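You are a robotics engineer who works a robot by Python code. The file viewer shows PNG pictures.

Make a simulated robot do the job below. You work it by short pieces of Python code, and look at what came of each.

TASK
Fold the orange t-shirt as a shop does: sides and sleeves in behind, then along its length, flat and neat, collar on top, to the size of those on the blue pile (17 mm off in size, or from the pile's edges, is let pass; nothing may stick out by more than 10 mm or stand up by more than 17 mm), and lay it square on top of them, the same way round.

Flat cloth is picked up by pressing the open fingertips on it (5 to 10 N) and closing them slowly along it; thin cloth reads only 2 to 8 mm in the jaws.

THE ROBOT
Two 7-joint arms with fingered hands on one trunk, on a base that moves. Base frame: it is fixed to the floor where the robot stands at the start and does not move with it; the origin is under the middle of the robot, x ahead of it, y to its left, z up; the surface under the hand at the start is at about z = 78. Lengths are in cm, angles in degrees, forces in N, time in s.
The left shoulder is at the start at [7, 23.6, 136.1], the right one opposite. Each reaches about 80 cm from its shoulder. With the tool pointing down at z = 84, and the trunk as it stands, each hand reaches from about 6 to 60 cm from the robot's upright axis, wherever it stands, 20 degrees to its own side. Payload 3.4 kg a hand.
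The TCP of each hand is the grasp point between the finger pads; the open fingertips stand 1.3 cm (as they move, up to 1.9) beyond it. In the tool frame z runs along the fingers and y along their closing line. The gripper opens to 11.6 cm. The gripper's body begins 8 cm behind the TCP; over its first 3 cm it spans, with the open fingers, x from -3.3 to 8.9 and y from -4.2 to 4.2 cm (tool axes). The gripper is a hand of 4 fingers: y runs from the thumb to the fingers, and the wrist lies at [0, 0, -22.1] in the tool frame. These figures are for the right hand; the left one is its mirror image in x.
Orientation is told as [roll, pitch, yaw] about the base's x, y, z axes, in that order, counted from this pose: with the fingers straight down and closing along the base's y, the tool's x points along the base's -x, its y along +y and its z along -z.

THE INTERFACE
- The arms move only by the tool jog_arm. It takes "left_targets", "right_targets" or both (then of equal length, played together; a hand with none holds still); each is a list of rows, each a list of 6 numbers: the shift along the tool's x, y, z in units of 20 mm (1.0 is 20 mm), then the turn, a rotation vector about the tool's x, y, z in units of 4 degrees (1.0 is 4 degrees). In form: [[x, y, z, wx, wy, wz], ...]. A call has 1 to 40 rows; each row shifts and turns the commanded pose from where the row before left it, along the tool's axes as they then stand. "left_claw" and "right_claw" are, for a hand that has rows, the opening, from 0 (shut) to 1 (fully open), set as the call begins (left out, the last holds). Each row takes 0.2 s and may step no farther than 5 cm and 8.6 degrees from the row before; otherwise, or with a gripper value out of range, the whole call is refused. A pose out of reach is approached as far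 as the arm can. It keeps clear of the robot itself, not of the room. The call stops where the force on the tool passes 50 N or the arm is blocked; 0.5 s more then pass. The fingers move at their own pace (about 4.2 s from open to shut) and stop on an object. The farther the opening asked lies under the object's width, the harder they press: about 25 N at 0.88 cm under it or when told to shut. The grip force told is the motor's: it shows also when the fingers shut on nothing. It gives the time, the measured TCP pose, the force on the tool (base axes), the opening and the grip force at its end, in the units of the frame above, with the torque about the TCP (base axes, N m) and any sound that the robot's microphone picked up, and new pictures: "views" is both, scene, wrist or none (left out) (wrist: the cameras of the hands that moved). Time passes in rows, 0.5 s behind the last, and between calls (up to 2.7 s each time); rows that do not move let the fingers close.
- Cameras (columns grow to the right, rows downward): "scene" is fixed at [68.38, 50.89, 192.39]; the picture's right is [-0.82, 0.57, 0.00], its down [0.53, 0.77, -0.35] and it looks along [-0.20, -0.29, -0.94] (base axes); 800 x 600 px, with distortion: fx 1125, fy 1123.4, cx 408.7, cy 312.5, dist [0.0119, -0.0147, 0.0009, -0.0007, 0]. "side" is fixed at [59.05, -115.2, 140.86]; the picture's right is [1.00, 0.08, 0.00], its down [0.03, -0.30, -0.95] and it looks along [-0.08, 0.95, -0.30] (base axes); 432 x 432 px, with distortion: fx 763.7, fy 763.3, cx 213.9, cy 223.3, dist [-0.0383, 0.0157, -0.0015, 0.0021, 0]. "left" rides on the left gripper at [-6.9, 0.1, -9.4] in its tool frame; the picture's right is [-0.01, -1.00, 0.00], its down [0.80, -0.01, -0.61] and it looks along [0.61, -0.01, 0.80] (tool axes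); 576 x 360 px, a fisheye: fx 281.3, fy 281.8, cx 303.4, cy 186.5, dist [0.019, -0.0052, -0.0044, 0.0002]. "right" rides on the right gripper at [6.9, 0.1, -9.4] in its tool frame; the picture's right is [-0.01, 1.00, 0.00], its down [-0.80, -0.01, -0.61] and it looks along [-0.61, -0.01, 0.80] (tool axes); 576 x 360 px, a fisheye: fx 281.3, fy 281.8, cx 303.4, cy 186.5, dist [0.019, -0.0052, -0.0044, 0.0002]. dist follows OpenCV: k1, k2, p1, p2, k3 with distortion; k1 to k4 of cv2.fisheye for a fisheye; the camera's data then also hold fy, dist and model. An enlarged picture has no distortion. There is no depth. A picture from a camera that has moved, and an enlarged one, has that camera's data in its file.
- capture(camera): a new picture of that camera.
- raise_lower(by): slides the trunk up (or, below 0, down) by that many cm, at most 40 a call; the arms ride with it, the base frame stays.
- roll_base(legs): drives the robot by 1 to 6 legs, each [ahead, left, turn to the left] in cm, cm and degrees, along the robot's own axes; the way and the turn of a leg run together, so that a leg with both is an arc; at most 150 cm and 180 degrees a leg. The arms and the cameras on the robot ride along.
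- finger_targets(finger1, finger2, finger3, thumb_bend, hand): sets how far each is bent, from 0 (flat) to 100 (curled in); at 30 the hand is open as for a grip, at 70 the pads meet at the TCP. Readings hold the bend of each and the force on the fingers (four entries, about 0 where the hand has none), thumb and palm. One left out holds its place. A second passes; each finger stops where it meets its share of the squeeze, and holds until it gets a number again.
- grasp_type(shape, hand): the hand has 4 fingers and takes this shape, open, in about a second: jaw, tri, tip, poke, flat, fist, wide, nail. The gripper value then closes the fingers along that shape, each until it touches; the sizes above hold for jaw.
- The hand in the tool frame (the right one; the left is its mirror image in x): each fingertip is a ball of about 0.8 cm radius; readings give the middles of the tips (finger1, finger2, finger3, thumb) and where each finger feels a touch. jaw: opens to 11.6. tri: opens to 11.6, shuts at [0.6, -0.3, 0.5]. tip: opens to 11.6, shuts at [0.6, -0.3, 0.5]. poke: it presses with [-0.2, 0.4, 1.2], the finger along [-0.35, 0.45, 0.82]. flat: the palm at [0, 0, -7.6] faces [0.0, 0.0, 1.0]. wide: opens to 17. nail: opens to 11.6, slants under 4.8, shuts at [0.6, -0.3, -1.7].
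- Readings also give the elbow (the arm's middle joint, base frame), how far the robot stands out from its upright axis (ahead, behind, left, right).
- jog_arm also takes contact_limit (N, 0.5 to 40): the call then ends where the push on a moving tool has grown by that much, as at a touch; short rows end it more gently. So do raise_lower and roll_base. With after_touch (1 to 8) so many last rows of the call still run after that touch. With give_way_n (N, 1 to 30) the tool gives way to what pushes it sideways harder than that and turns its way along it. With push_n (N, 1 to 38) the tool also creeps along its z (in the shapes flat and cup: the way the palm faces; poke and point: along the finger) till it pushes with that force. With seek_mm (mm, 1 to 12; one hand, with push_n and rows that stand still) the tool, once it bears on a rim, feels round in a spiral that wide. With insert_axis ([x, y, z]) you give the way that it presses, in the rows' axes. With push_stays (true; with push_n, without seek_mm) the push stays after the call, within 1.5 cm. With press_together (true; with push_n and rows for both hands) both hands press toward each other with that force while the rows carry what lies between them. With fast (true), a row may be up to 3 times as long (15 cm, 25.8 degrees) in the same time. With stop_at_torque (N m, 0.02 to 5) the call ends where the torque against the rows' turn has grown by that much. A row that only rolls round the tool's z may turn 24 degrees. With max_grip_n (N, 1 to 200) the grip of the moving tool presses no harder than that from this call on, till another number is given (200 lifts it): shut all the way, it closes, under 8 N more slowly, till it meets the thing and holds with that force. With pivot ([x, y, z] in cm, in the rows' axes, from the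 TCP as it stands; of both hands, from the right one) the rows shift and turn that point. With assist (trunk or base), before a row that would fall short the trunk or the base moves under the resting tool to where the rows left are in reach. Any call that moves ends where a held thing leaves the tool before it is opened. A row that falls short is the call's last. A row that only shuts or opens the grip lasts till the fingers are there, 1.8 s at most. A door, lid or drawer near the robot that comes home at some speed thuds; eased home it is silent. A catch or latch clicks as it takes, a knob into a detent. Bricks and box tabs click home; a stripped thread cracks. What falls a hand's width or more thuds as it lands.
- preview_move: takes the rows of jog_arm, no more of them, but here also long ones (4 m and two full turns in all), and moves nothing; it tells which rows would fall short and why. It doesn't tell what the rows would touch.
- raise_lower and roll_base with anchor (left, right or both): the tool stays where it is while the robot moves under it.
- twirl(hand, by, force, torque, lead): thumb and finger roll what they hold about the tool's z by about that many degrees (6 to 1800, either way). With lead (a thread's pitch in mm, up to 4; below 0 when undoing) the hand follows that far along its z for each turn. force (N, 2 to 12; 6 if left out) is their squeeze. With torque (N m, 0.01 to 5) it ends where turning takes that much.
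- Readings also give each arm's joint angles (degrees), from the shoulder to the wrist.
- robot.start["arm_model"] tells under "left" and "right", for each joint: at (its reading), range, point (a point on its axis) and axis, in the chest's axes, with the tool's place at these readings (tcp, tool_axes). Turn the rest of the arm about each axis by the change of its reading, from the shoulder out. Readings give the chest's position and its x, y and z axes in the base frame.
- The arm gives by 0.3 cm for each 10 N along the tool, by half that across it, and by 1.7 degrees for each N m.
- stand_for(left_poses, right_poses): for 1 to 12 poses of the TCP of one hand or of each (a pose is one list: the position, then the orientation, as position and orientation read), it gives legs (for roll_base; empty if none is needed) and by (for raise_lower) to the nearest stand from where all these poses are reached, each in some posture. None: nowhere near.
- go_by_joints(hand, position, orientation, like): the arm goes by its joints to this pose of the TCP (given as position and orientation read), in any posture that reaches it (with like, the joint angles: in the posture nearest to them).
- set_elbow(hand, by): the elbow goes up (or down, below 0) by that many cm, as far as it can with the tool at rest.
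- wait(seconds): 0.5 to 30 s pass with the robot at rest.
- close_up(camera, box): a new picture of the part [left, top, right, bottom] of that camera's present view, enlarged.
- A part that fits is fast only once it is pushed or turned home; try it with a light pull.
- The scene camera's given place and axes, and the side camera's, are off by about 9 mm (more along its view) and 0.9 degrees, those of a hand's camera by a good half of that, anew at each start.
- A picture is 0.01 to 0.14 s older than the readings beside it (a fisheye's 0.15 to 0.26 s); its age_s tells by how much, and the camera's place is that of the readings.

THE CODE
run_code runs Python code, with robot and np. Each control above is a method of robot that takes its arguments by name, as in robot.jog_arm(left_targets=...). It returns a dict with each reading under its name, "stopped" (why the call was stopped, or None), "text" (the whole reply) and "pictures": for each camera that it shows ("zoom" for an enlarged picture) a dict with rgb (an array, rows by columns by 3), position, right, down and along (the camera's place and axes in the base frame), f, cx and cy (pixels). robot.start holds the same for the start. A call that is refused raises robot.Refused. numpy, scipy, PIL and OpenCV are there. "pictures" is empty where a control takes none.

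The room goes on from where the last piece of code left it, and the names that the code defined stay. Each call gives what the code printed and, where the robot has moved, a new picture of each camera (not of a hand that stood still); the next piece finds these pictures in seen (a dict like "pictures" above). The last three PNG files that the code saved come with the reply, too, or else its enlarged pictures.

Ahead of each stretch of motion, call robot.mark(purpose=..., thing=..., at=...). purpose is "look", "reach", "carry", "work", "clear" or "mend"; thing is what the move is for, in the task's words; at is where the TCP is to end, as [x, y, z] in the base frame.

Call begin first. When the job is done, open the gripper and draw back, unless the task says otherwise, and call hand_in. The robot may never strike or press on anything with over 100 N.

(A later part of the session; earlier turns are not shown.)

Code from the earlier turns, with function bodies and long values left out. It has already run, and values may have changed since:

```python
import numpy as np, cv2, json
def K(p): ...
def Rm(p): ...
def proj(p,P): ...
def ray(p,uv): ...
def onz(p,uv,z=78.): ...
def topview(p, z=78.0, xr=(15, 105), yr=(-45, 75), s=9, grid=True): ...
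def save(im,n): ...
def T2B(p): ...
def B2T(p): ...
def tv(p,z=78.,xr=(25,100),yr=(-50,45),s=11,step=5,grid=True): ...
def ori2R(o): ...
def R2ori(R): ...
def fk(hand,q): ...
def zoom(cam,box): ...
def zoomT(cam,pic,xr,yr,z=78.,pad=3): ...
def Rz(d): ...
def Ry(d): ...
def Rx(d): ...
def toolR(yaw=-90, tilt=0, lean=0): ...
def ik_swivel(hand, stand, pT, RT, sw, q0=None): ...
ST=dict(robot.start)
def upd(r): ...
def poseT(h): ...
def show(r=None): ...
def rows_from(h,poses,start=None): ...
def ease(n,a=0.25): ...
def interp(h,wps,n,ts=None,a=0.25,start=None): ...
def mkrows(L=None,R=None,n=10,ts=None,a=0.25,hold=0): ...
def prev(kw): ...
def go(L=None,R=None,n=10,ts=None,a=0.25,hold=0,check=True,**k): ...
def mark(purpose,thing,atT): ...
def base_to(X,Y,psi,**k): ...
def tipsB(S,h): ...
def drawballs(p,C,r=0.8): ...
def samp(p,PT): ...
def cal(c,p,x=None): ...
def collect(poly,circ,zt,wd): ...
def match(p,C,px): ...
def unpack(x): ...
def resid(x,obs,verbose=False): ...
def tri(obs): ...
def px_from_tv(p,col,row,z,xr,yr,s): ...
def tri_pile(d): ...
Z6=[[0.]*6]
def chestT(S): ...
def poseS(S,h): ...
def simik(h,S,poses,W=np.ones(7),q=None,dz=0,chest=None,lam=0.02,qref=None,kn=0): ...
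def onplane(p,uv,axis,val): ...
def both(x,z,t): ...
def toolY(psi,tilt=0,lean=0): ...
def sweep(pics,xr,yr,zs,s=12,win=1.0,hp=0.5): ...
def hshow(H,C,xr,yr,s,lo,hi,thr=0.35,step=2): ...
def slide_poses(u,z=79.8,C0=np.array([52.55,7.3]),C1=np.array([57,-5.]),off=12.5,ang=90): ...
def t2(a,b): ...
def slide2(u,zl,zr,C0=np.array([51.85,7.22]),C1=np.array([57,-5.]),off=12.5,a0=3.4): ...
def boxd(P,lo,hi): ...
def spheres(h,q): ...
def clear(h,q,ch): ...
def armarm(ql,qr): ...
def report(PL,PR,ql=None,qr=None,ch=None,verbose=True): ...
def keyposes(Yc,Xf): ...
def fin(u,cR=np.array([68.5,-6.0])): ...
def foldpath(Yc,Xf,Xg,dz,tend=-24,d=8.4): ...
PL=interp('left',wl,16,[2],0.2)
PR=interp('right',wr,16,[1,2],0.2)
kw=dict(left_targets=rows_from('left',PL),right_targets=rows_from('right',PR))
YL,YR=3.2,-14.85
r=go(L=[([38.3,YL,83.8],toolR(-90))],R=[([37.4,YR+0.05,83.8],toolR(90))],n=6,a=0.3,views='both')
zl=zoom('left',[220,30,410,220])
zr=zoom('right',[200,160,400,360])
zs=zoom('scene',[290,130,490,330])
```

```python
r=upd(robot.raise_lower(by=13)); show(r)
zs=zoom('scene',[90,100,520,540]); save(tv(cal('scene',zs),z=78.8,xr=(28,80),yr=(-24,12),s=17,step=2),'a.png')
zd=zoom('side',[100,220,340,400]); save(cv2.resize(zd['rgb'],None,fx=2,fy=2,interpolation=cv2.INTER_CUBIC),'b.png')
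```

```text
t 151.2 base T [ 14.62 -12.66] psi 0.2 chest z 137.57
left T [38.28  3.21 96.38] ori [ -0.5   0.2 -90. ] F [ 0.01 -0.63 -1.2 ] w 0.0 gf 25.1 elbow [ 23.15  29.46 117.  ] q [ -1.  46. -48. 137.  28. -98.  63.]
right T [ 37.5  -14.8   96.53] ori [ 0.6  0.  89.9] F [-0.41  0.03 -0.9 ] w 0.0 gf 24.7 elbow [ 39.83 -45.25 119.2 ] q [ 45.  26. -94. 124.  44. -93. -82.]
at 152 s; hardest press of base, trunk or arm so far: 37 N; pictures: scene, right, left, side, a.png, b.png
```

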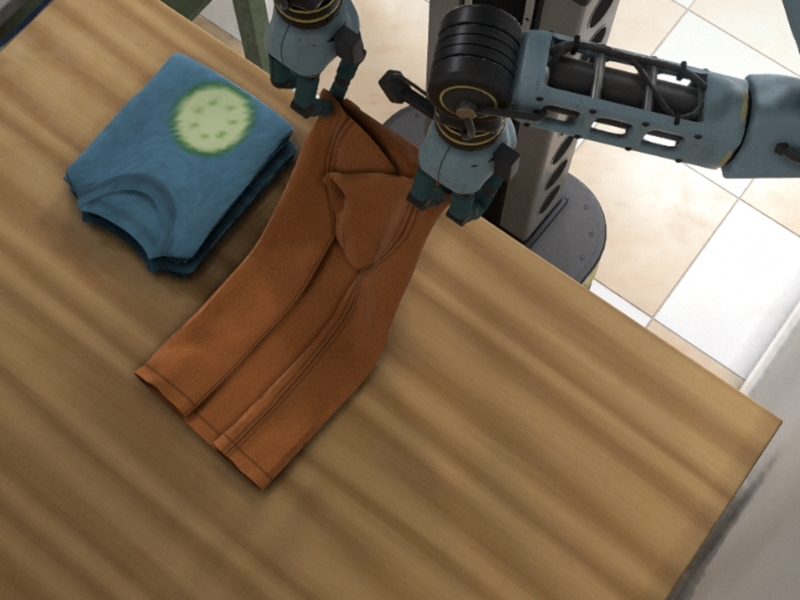

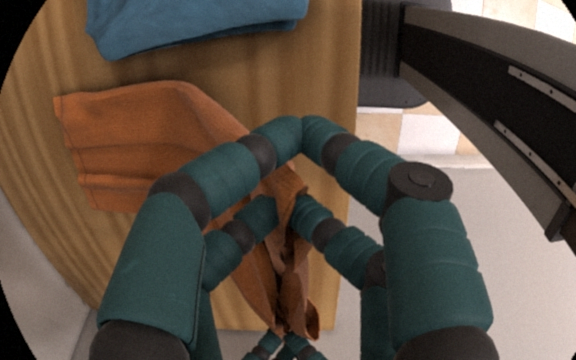

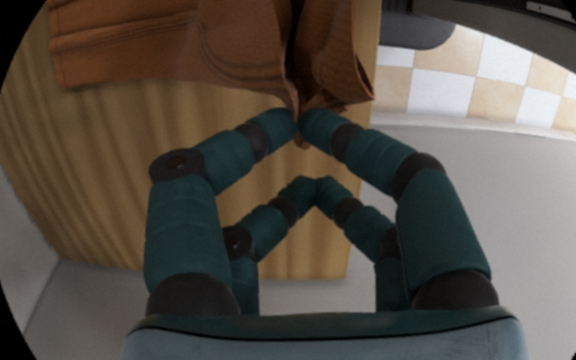

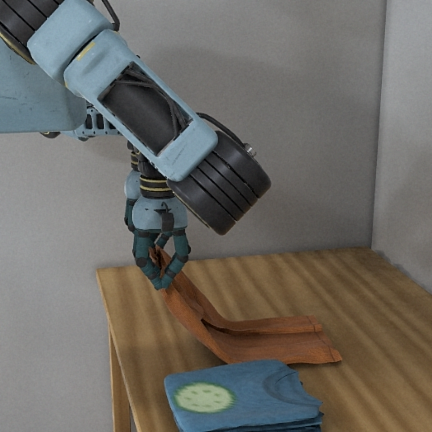

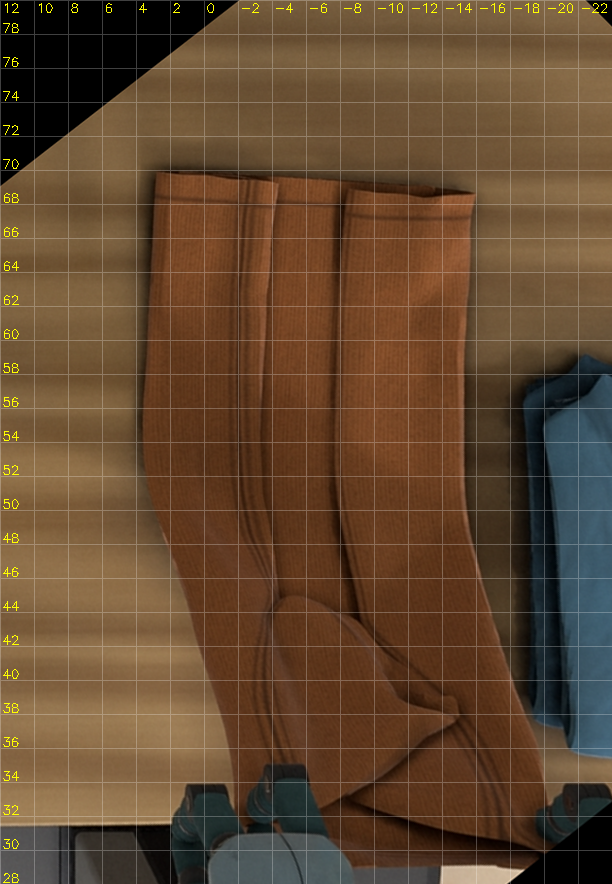

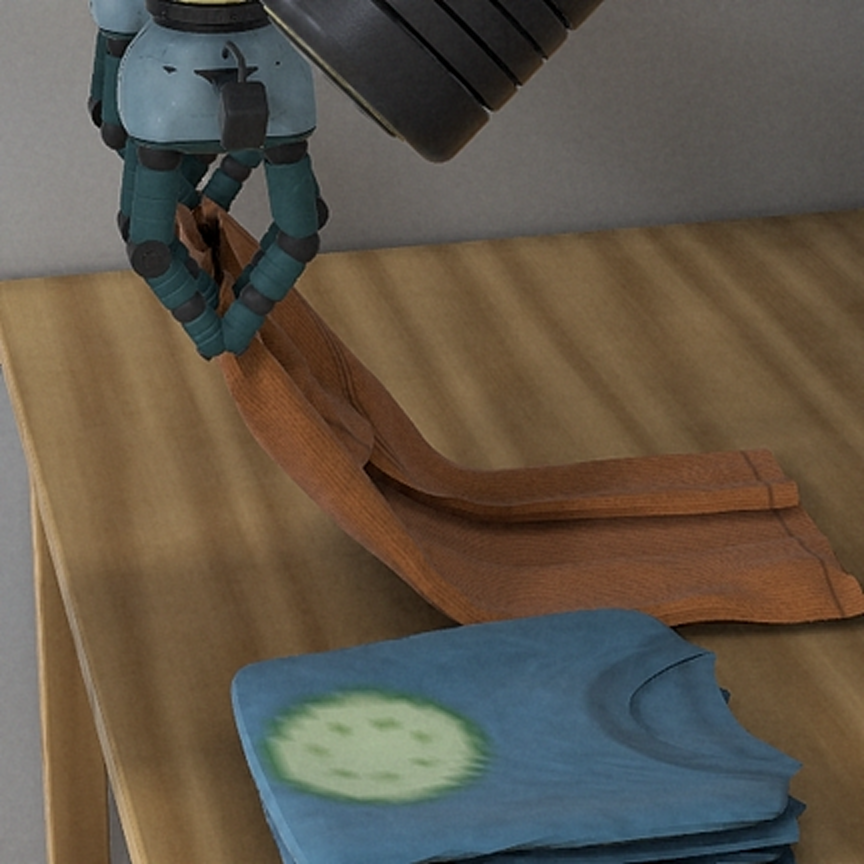

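```python
r=base_to(23.5,-12.7,0)
wl=[([52.5,YL-0.1,96],toolR(-90,-4))]; wr=[([51.6,YR-0.1,96],toolR(90,-4))]
o=report(interp('left',wl,6),interp('right',wr,6))
if o['left']['wall']>3.5: r=go(L=wl,R=wr,n=7,a=0.3,views='both')
zs=zoom('scene',[90,130,520,540]); save(zs['rgb'],'a.png')
zd=zoom('side',[170,220,370,400]); save(cv2.resize(zd['rgb'],None,fx=2,fy=2,interpolation=cv2.INTER_CUBIC),'b.png')
```

```text
t 156.1 base T [ 23.22 -12.67] psi 0.0 chest z 137.57
left T [47.09  3.03 96.48] ori [ -0.5   0.2 -90.2] F [-0.16 -0.16 -0.3 ] w 0.0 gf 24.0 elbow [ 32.13  29.32 117.  ] q [ -1.  46. -48. 137.  28. -98.  63.]
right T [ 46.24 -15.03  96.66] ori [ 0.3  0.  89.8] F [-0.16  0.16 -1.  ] w 0.0 gf 24.5 elbow [ 48.56 -45.52 119.2 ] q [ 45.  26. -94. 124.  44. -93. -82.]
left end [   8.   40.  -45.  125.   37. -101.   56.] elbow [ 35.38  27.12 115.9 ] err 0.0 lim j4 8 {'torso': 7.7, 'col': 17.3, 'wall': 5.9, 'table': 24.8, 'pile': 26.2}
right end [ 48.  25. -89. 113.  53. -90. -93.] elbow [ 49.58 -45.14 120.32] err 0.0 lim j4 21 {'torso': 6.8, 'col': 18.9, 'wall': 51.1, 'table': 24.8, 'pile': 21.3}
arm-arm 3.7
preview: every row is in reach
t 158.3 base T [ 23.22 -12.67] psi 0.0 chest z 137.57
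left T [52.59  3.13 95.98] ori [ -3.7   0.1 -90.1] F [-0.57 -0.13 -1.  ] w 0.0 gf 24.5 elbow [ 35.45  27.21 115.8 ] q [   7.   40.  -45.  126.   36. -101.   56.]
right T [ 51.69 -14.99  95.99] ori [ 3.8  0.  89.9] F [-0.73  0.02 -0.4 ] w 0.0 gf 25.0 elbow [ 49.79 -45.28 120.3 ] q [ 48.  25. -89. 114.  52. -90. -92.]
at 159 s; hardest press of base, trunk or arm so far: 37 N; pictures: scene, right, left, side, a.png, b.png
```

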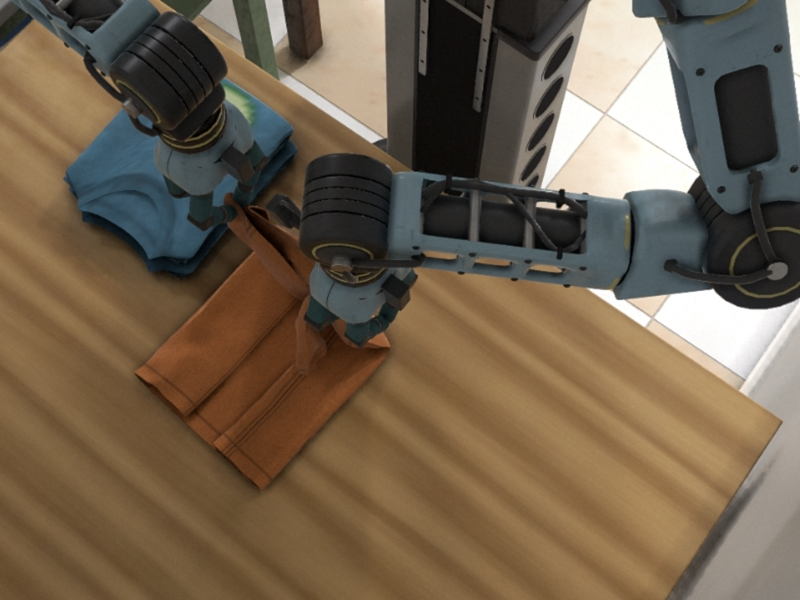

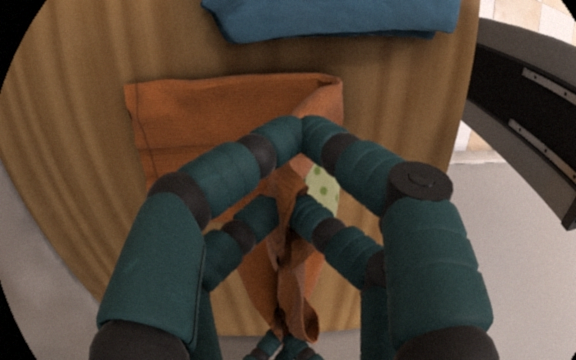

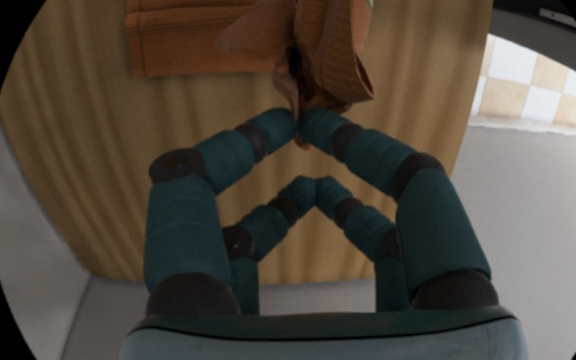

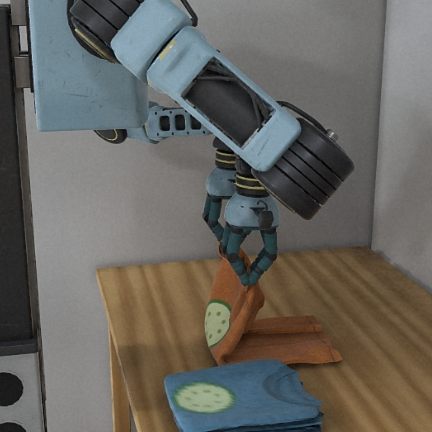

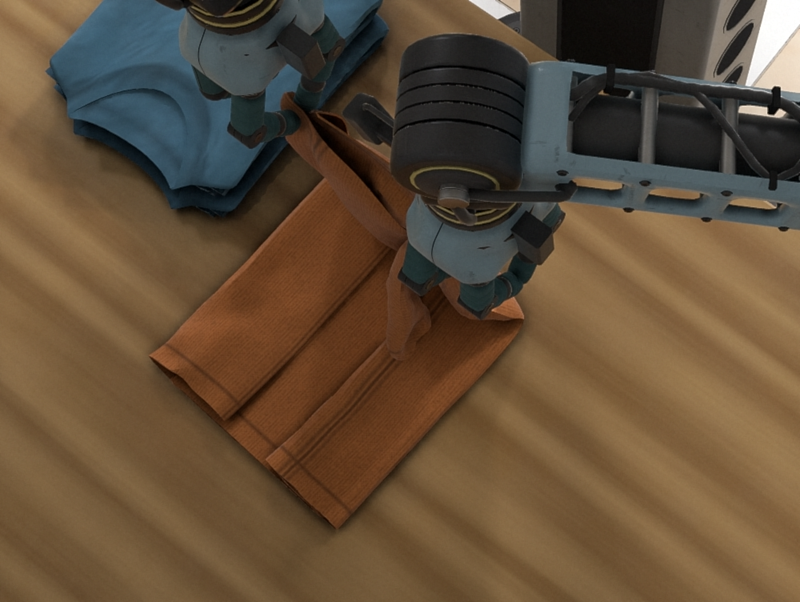

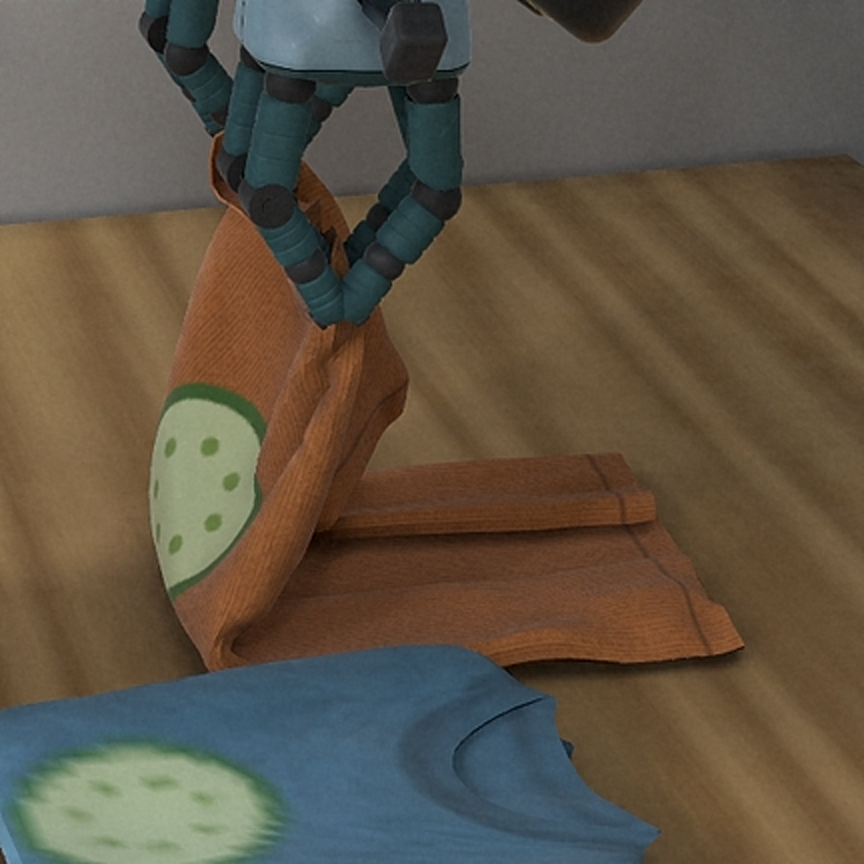

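```python
zl=zoom('left',[190,0,400,150]); zr=zoom('right',[200,150,380,360]); zs=zoom('scene',[230,250,400,420]); zd=zoom('side',[195,245,285,375])
save(np.hstack([zl['rgb'],zr['rgb']]),'a.png'); save(zs['rgb'],'b.png'); save(cv2.resize(zd['rgb'],None,fx=2,fy=2,interpolation=cv2.INTER_CUBIC),'c.png')
```

```text
at 161 s; hardest press of base, trunk or arm so far: 37 N; pictures: a.png, b.png, c.png
```

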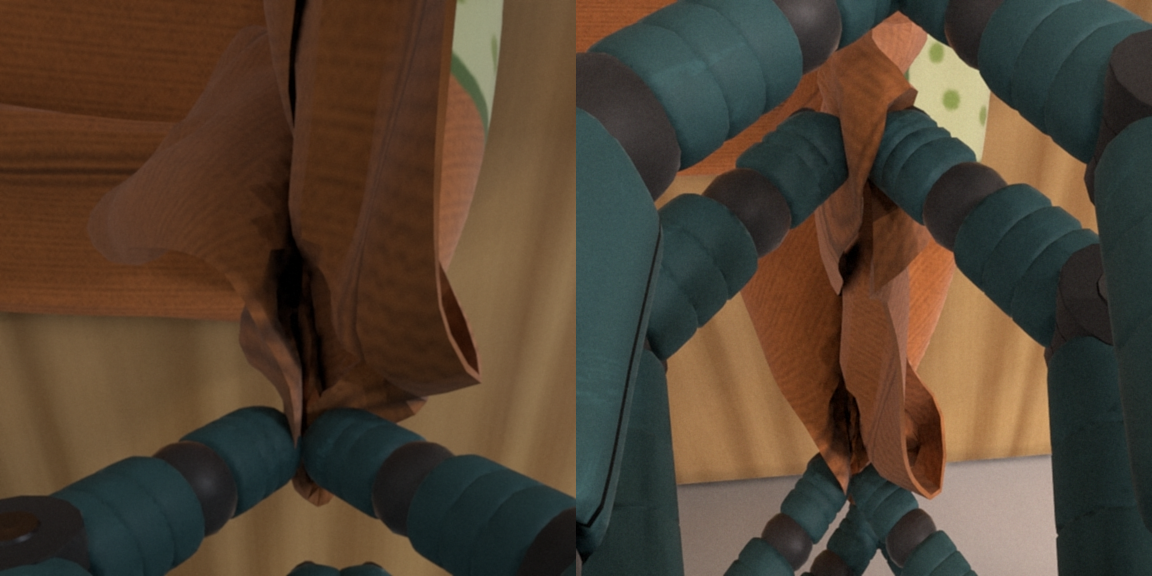

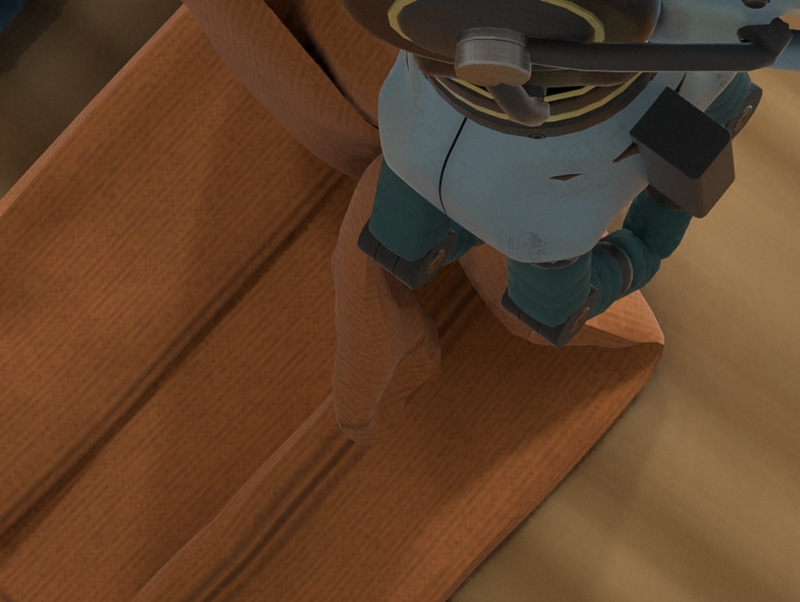

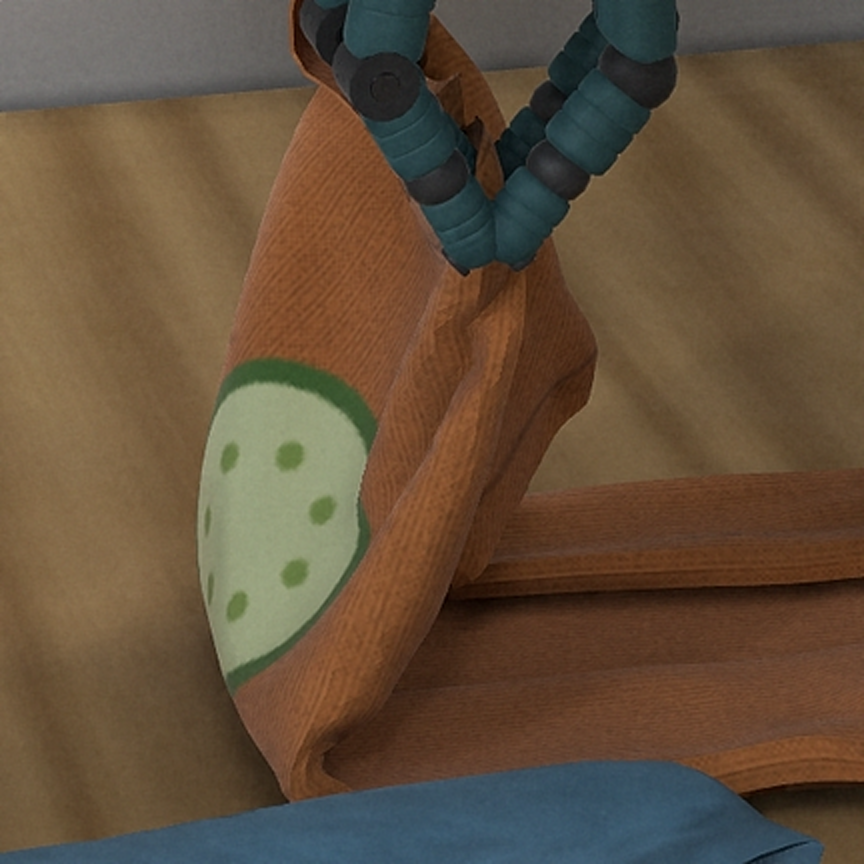

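```python
cl,cr,cs_,cd=cal('left',zl),cal('right',zr),cal('scene',zs),cal('side',zd)
print('tip',tri([(cl,(90,232)),(cs_,(352,438)),(cd,(597/2,352/2))]))
print('tip b',tri([(cl,(110,260)),(cs_,(370,443))]))
print('lower corner',tri([(cl,(252,28)),(cd,(470/2,580/2))]))
print('armhole top',tri([(cl,(243,312)),(cs_,(438,362))]))
print('left fold corner',B2T(onz(cs_,[[664,345]],79)))
zr2=zoom('right',[110,50,370,200]); save(tv(cal('right',zr2),z=79,xr=(42,74),yr=(-20,8),s=24,step=2),'a.png')
print('print dots',tri([(cr,(951-576,99)),(cd,(322/2,511/2))]),tri([(cr,(936-576,52)),(cd,(295/2,573/2))]))
```

```text
tip (array([59.14, -0.58, 84.68]), [0.21, 0.17, 0.16])
tip b (array([58.76,  0.02, 84.17]), [0.1, 0.1])
lower corner (array([54.13, -5.65, 80.63]), [0.16, 0.16])
armhole top (array([55.36,  0.8 , 85.93]), [0.9, 0.9])
left fold corner [[49.99  3.58 79.  ]]
print dots (array([49.48, -5.35, 83.44]), [0.81, 0.81]) (array([49.29, -5.88, 81.48]), [0.07, 0.07])
at 163 s; hardest press of base, trunk or arm so far: 37 N; pictures: a.png
```

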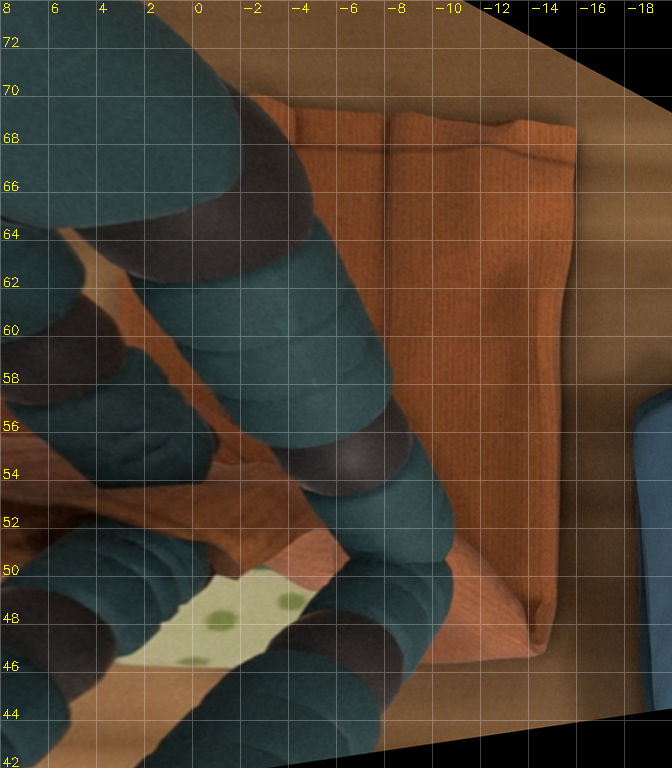

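```python
mark('mend','orange t-shirt: lay the collar half back so the sleeve closes',[31,YL,80.5])
r=base_to(10,-12.7,0)
zs=zoom('scene',[200,60,500,420]); save(zs['rgb'],'a.png')
zd=zoom('side',[120,230,300,390]); save(cv2.resize(zd['rgb'],None,fx=2,fy=2,interpolation=cv2.INTER_CUBIC),'b.png')
```

```text
t 165.3 base T [ 10.21 -12.24] psi -0.5 chest z 137.56
left T [39.43  3.17 95.95] ori [ -4.1   0.1 -90.1] F [-0.06 -0.19 -1.1 ] w 0.0 gf 25.0 elbow [ 22.23  27.23 115.8 ] q [   7.   40.  -45.  126.   37. -101.   56.]
right T [ 38.56 -14.92  95.96] ori [ 4.2  0.  89.9] F [-0.73  0.02 -0.2 ] w 0.0 gf 24.5 elbow [ 36.48 -45.23 120.3 ] q [ 48.  25. -89. 113.  53. -90. -92.]
at 166 s; hardest press of base, trunk or arm so far: 37 N; pictures: scene, right, left, side, a.png, b.png
```

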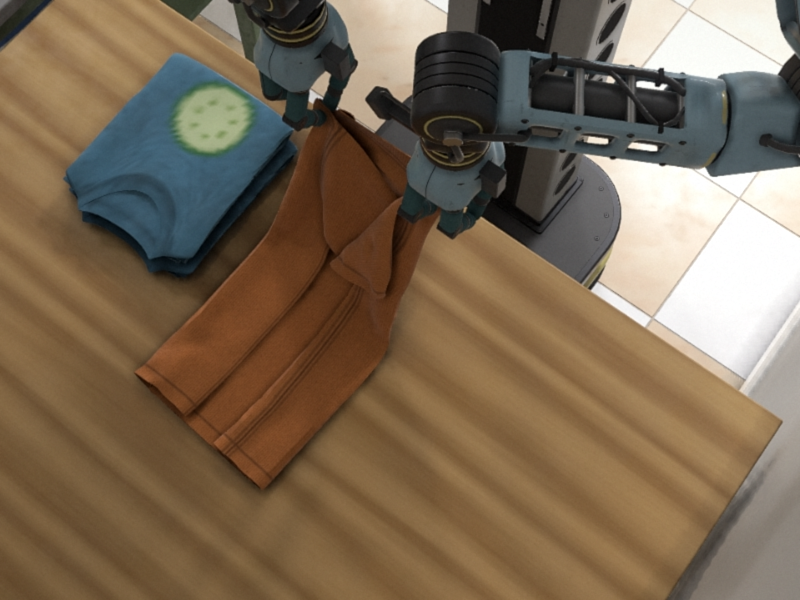

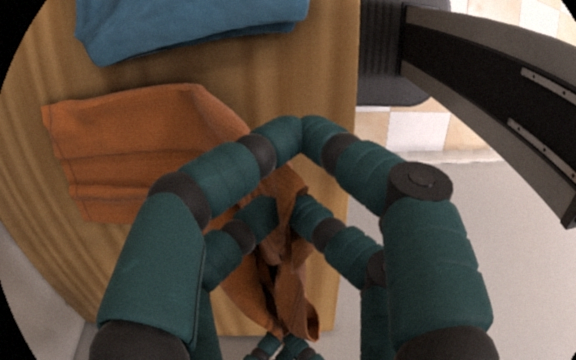

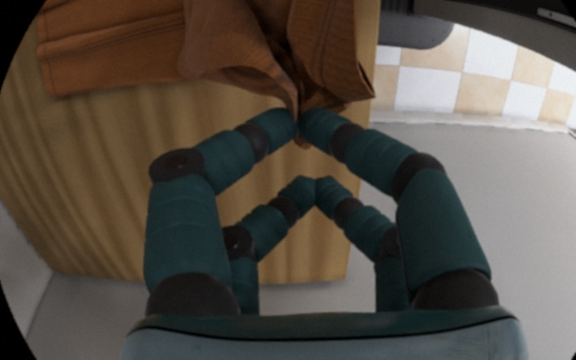

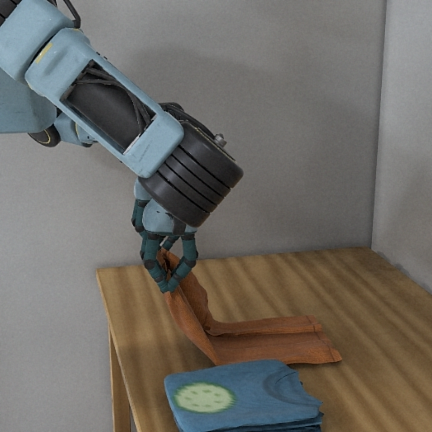

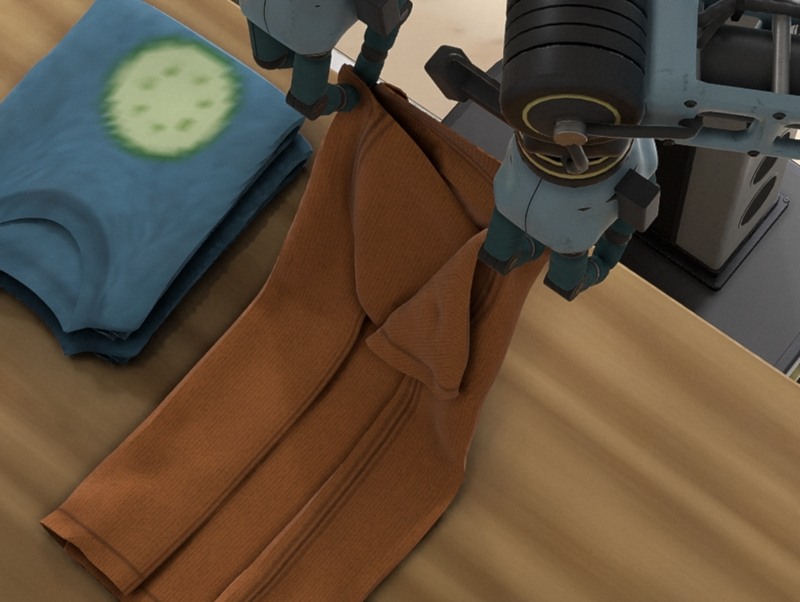

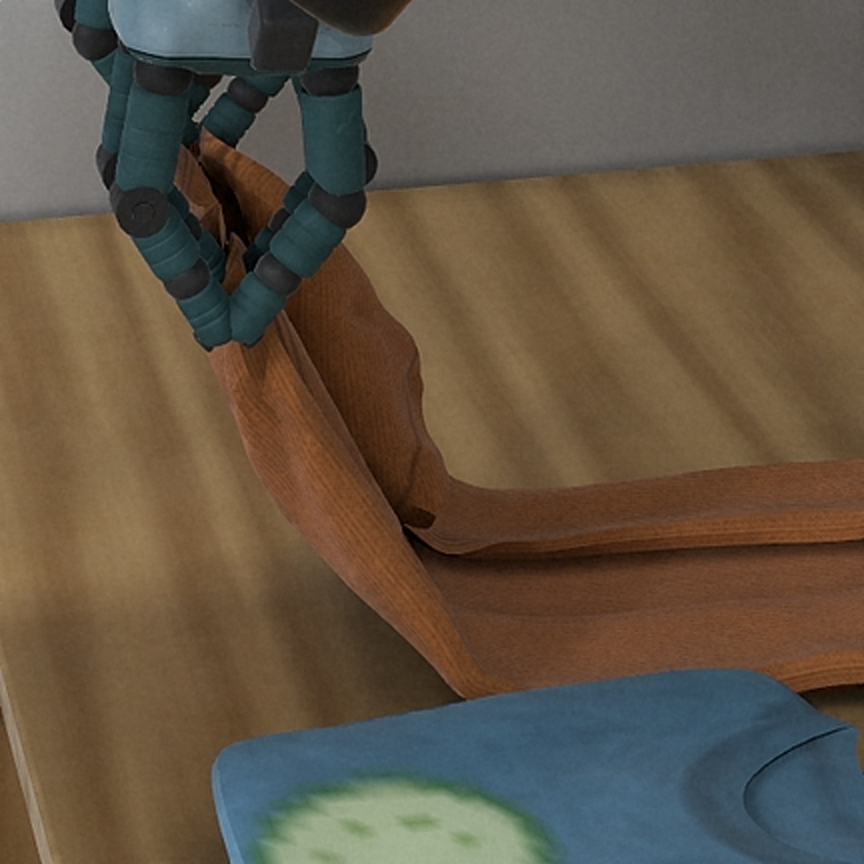

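```python
def arcback(tend=28):
    wl=[([34.6,3.15,90.6],toolR(-90,8)),([31.8,3.15,84.5],toolR(-90,19)),([30.7,3.15,80.4],toolR(-90,tend))]
    wr=[([33.6,-14.9,90.6],toolR(90,8)),([30.7,-14.9,84.5],toolR(90,19)),([29.6,-14.9,80.4],toolR(90,tend))]
    return wl,wr
wl,wr=arcback(); o=report(interp('left',wl,16),interp('right',wr,16))
print([np.round(k[0]) for k in o['left']['o'][::4]]); print([np.round(k[0]) for k in o['right']['o'][::4]])
prev(mkrows(wl,wr,16))
```

```text
left end [-19.  41. -62. 108. -32. -57.  86.] elbow [ 11.33  27.32 116.22] err 0.0 lim j4 14 {'torso': 7.9, 'col': 10.1, 'wall': 5.4, 'table': 9.5, 'pile': 17.4}
right end [  28.   15. -118.   95.   -7.  -82.  -62.] elbow [ 28.63 -40.81 112.98] err 0.0 lim j6 26 {'torso': 7.0, 'col': 8.4, 'wall': 51.0, 'table': 10.1, 'pile': 11.0}
arm-arm 3.7
[array([   7.,   40.,  -45.,  126.,   37., -101.,   56.]), array([ -2.,  45., -50., 130.,  23., -90.,  60.]), array([-11.,  47., -57., 126.,   1., -74.,  68.]), array([-18.,  44., -61., 113., -23., -61.,  81.])]
[array([ 48.,  25., -89., 113.,  52., -89., -92.]), array([ 44.,  25., -97., 117.,  37., -87., -84.]), array([  38.,   22., -108.,  113.,   17.,  -85.,  -75.]), array([  30.,   17., -116.,  101.,   -2.,  -83.,  -65.])]
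preview: every row is in reach
at 168 s; hardest press of base, trunk or arm so far: 37 N; pictures: scene, side
```

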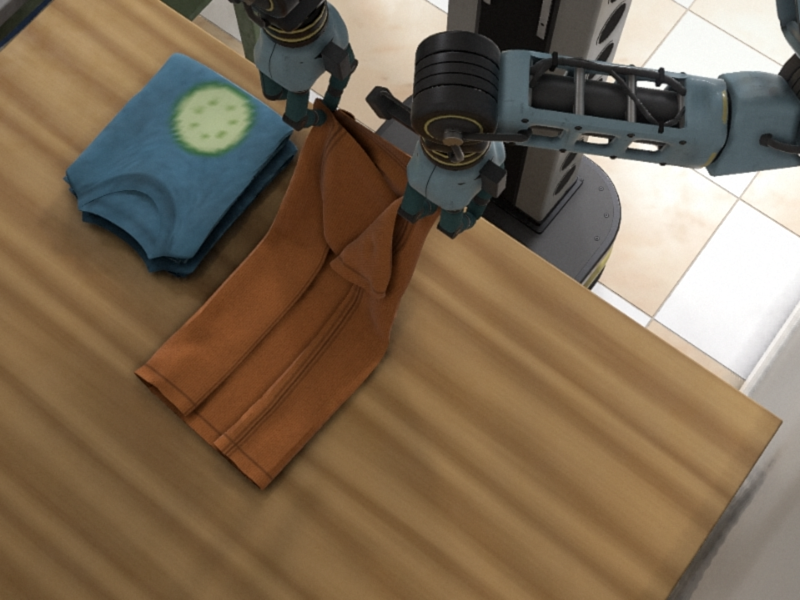

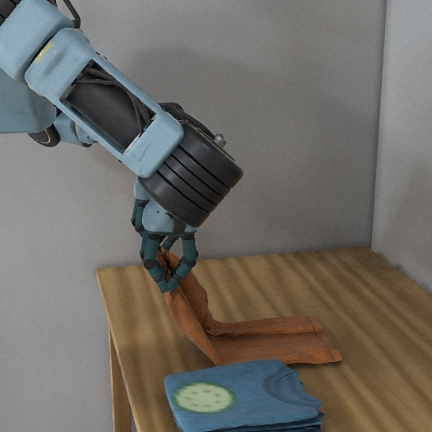

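```python
wl,wr=arcback(35)
r=go(L=wl,R=wr,n=16,a=0.25,views='both')
zs=zoom('scene',[120,90,500,500]); save(tv(cal('scene',zs),z=79,xr=(24,74),yr=(-22,10),s=19,step=2),'a.png')
zs2=zoom('scene',[250,120,480,350]); save(zs2['rgb'],'b.png')
zd=zoom('side',[90,270,270,400]); save(cv2.resize(zd['rgb'],None,fx=2,fy=2,interpolation=cv2.INTER_CUBIC),'c.png')
```

```text
preview: every row is in reach
t 173.9 base T [ 10.21 -12.24] psi -0.5 chest z 137.57
left T [30.57  3.12 80.4 ] ori [ 35.2  -0.1 -90. ] F [-0.18 -0.89 -0.6 ] w 0.0 gf 24.4 elbow [  9.9   26.76 116.1 ] q [-22.  40. -62. 105. -46. -55.  94.]
right T [ 29.49 -14.89  80.45] ori [-35.   -0.1  90.1] F [-0.42  0.97 -1.  ] w 0.0 gf 25.5 elbow [ 27.55 -39.97 112.4 ] q [  26.   13. -121.   92.  -15.  -85.  -58.]
at 175 s; hardest press of base, trunk or arm so far: 37 N; pictures: scene, right, left, side, a.png, b.png, c.png
```

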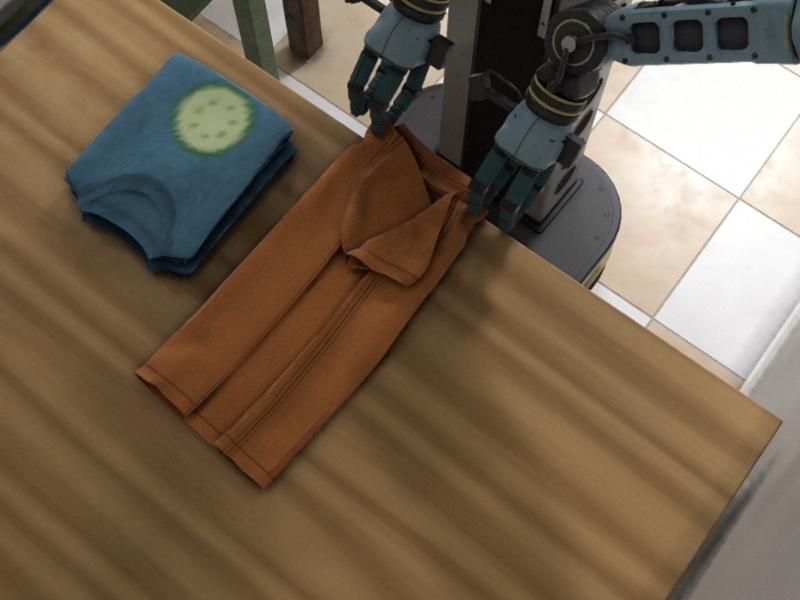

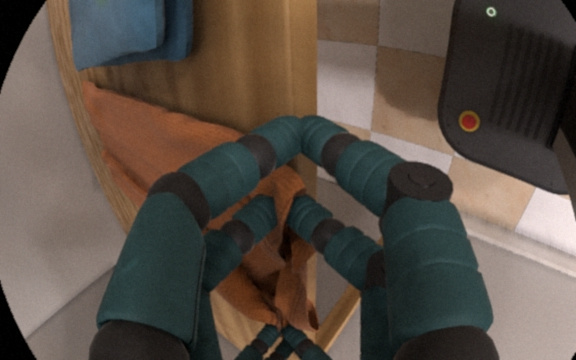

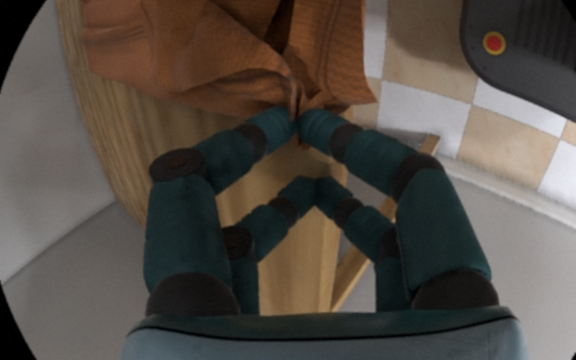

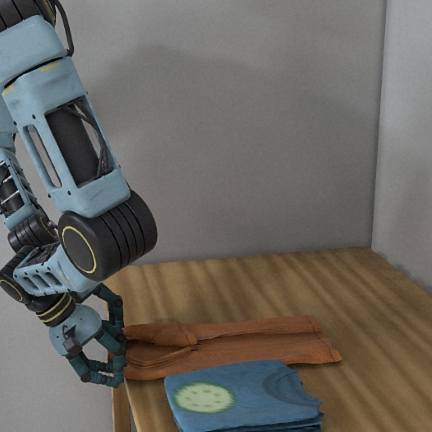

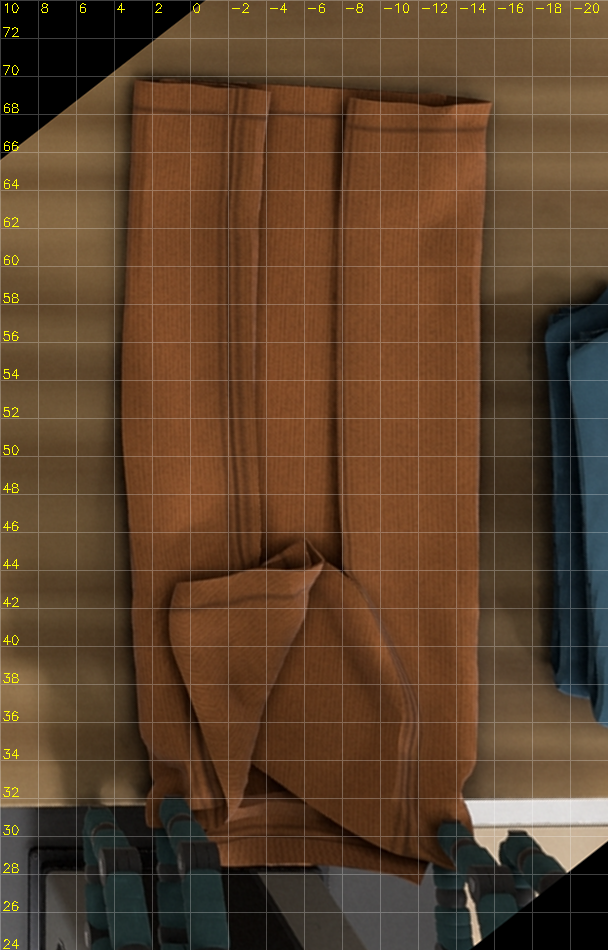

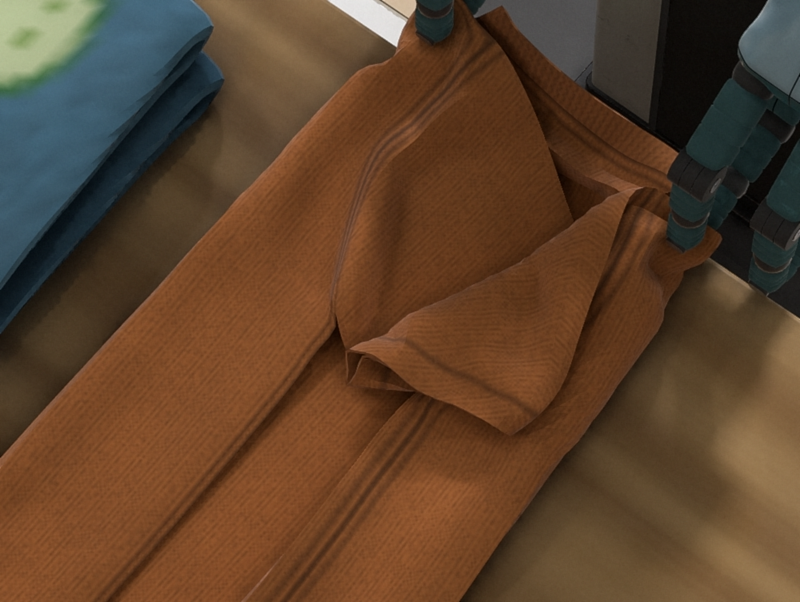

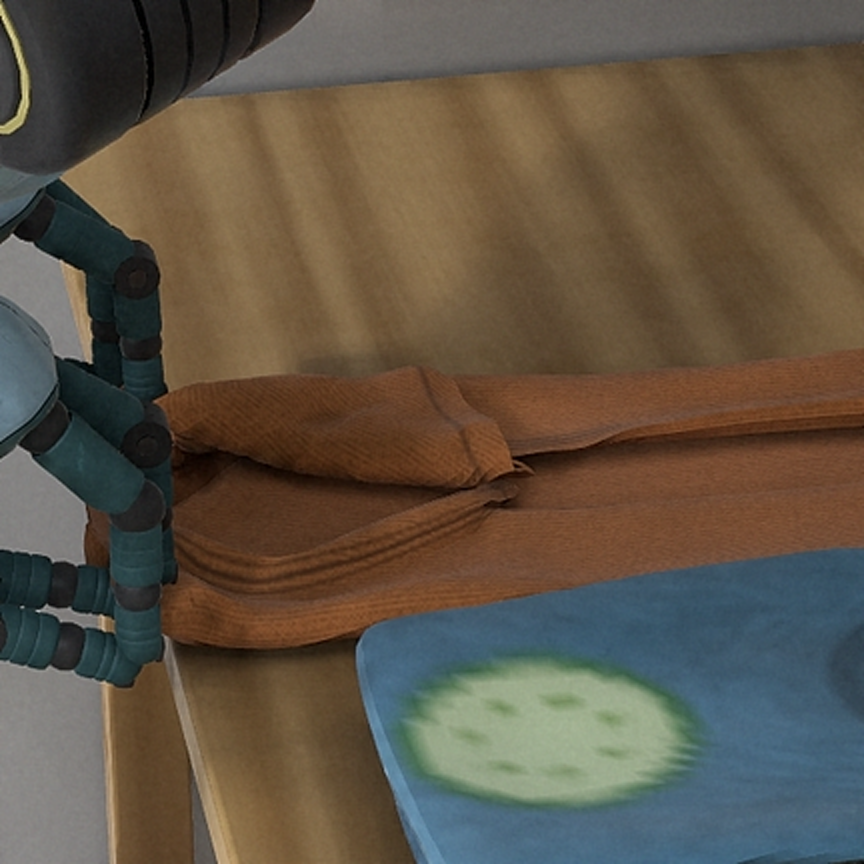

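```python
import inspect
show()
sc=robot.capture(camera='scene')['pictures']['scene']; sd=robot.capture(camera='side')['pictures']['side']
print(sc['rgb'].shape)
def boxfor(pic,pts,m=10):
    uv=proj(pic,T2B(np.array(pts,float))); l,t=uv.min(0)-m; r,b=uv.max(0)+m
    H,W=pic['rgb'].shape[:2]
    return [max(0,l),max(0,t),min(W,r),min(H,b)]
b=boxfor(cal('scene',sc),[(24,8,78),(24,-20,78),(74,8,78),(74,-20,78)]); print(b)
z1=cal('scene',zoom('scene',b))
save(tv(z1,z=79,xr=(22,76),yr=(-42,12),s=16,step=5),'a.png')
b=boxfor(cal('side',sd),[(22,8,76),(22,-40,76),(74,8,90),(74,-40,90)]); print(b)
z2=zoom('side',b); save(z2['rgb'],'b.png')
save(sc['rgb'],'c.png')
```

```text
t 173.9 base T [ 10.21 -12.24] psi -0.5 chest z 137.57
left T [30.57  3.12 80.4 ] ori [ 35.2  -0.1 -90. ] F [-0.18 -0.89 -0.6 ] w 0.0 gf 24.4 elbow [  9.9   26.76 116.1 ] q [-22.  40. -62. 105. -46. -55.  94.]
right T [ 29.49 -14.89  80.45] ori [-35.   -0.1  90.1] F [-0.42  0.97 -1.  ] w 0.0 gf 25.5 elbow [ 27.55 -39.97 112.4 ] q [  26.   13. -121.   92.  -15.  -85.  -58.]
(600, 800, 3)
[np.float64(61.41260622860909), np.float64(60.155090728566535), np.float64(573.0188735003476), np.float64(565.7751048555729)]
[np.float64(53.24045766053129), np.float64(240.8965369943008), 432, 432]
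at 179 s; hardest press of base, trunk or arm so far: 37 N; pictures: a.png, b.png, c.png
```

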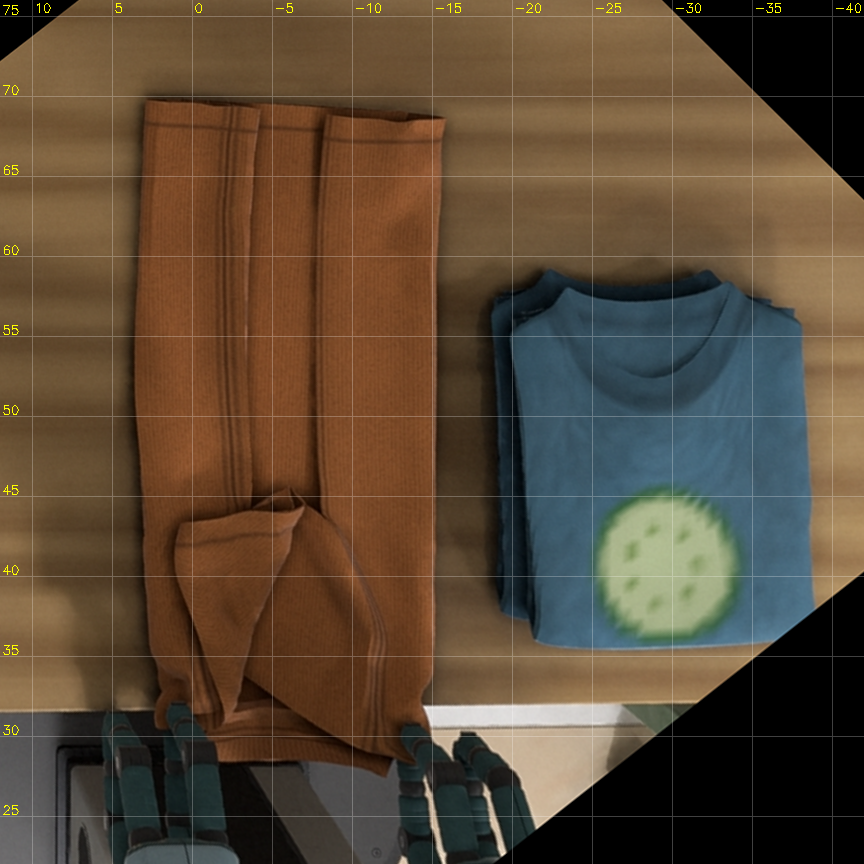

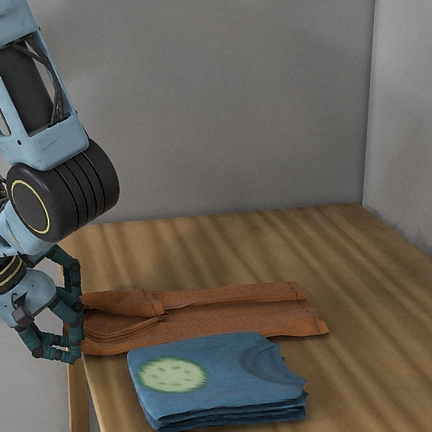

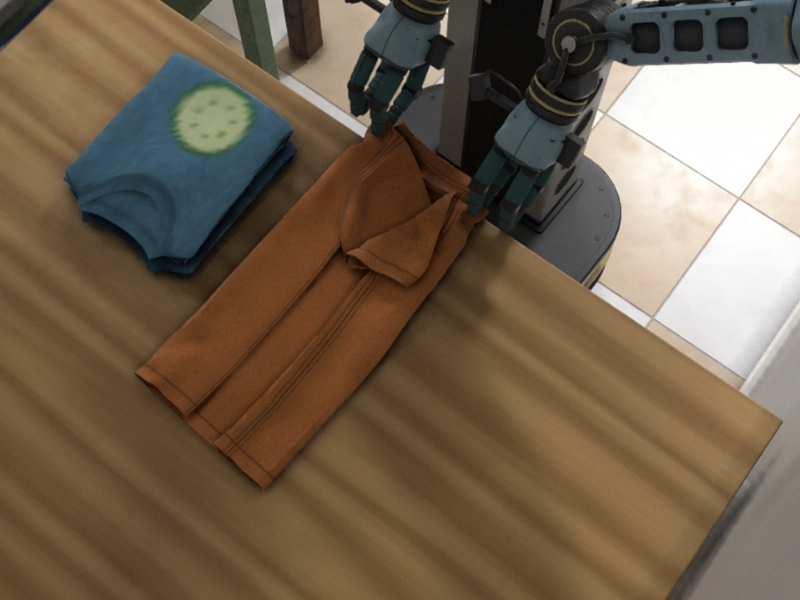

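```python
b=boxfor(cal('scene',sc),[(25,6,78),(25,-17,78),(49,6,81),(49,-17,81)],4); 
z1=cal('scene',zoom('scene',b))
b=boxfor(cal('side',sd),[(25,6,76),(25,-17,76),(50,6,84),(50,-17,84)],4); 
z2=cal('side',zoom('side',b))
wl=cal('left',robot.capture(camera='left')['pictures']['left']); wr=cal('right',robot.capture(camera='right')['pictures']['right'])
save(z1['rgb'],'a.png'); save(cv2.resize(z2['rgb'],None,fx=2,fy=2),'b.png')
save(np.vstack([wl['rgb'],wr['rgb']]),'c.png')
```

```text
at 181 s; hardest press of base, trunk or arm so far: 37 N; pictures: a.png, b.png, c.png
```

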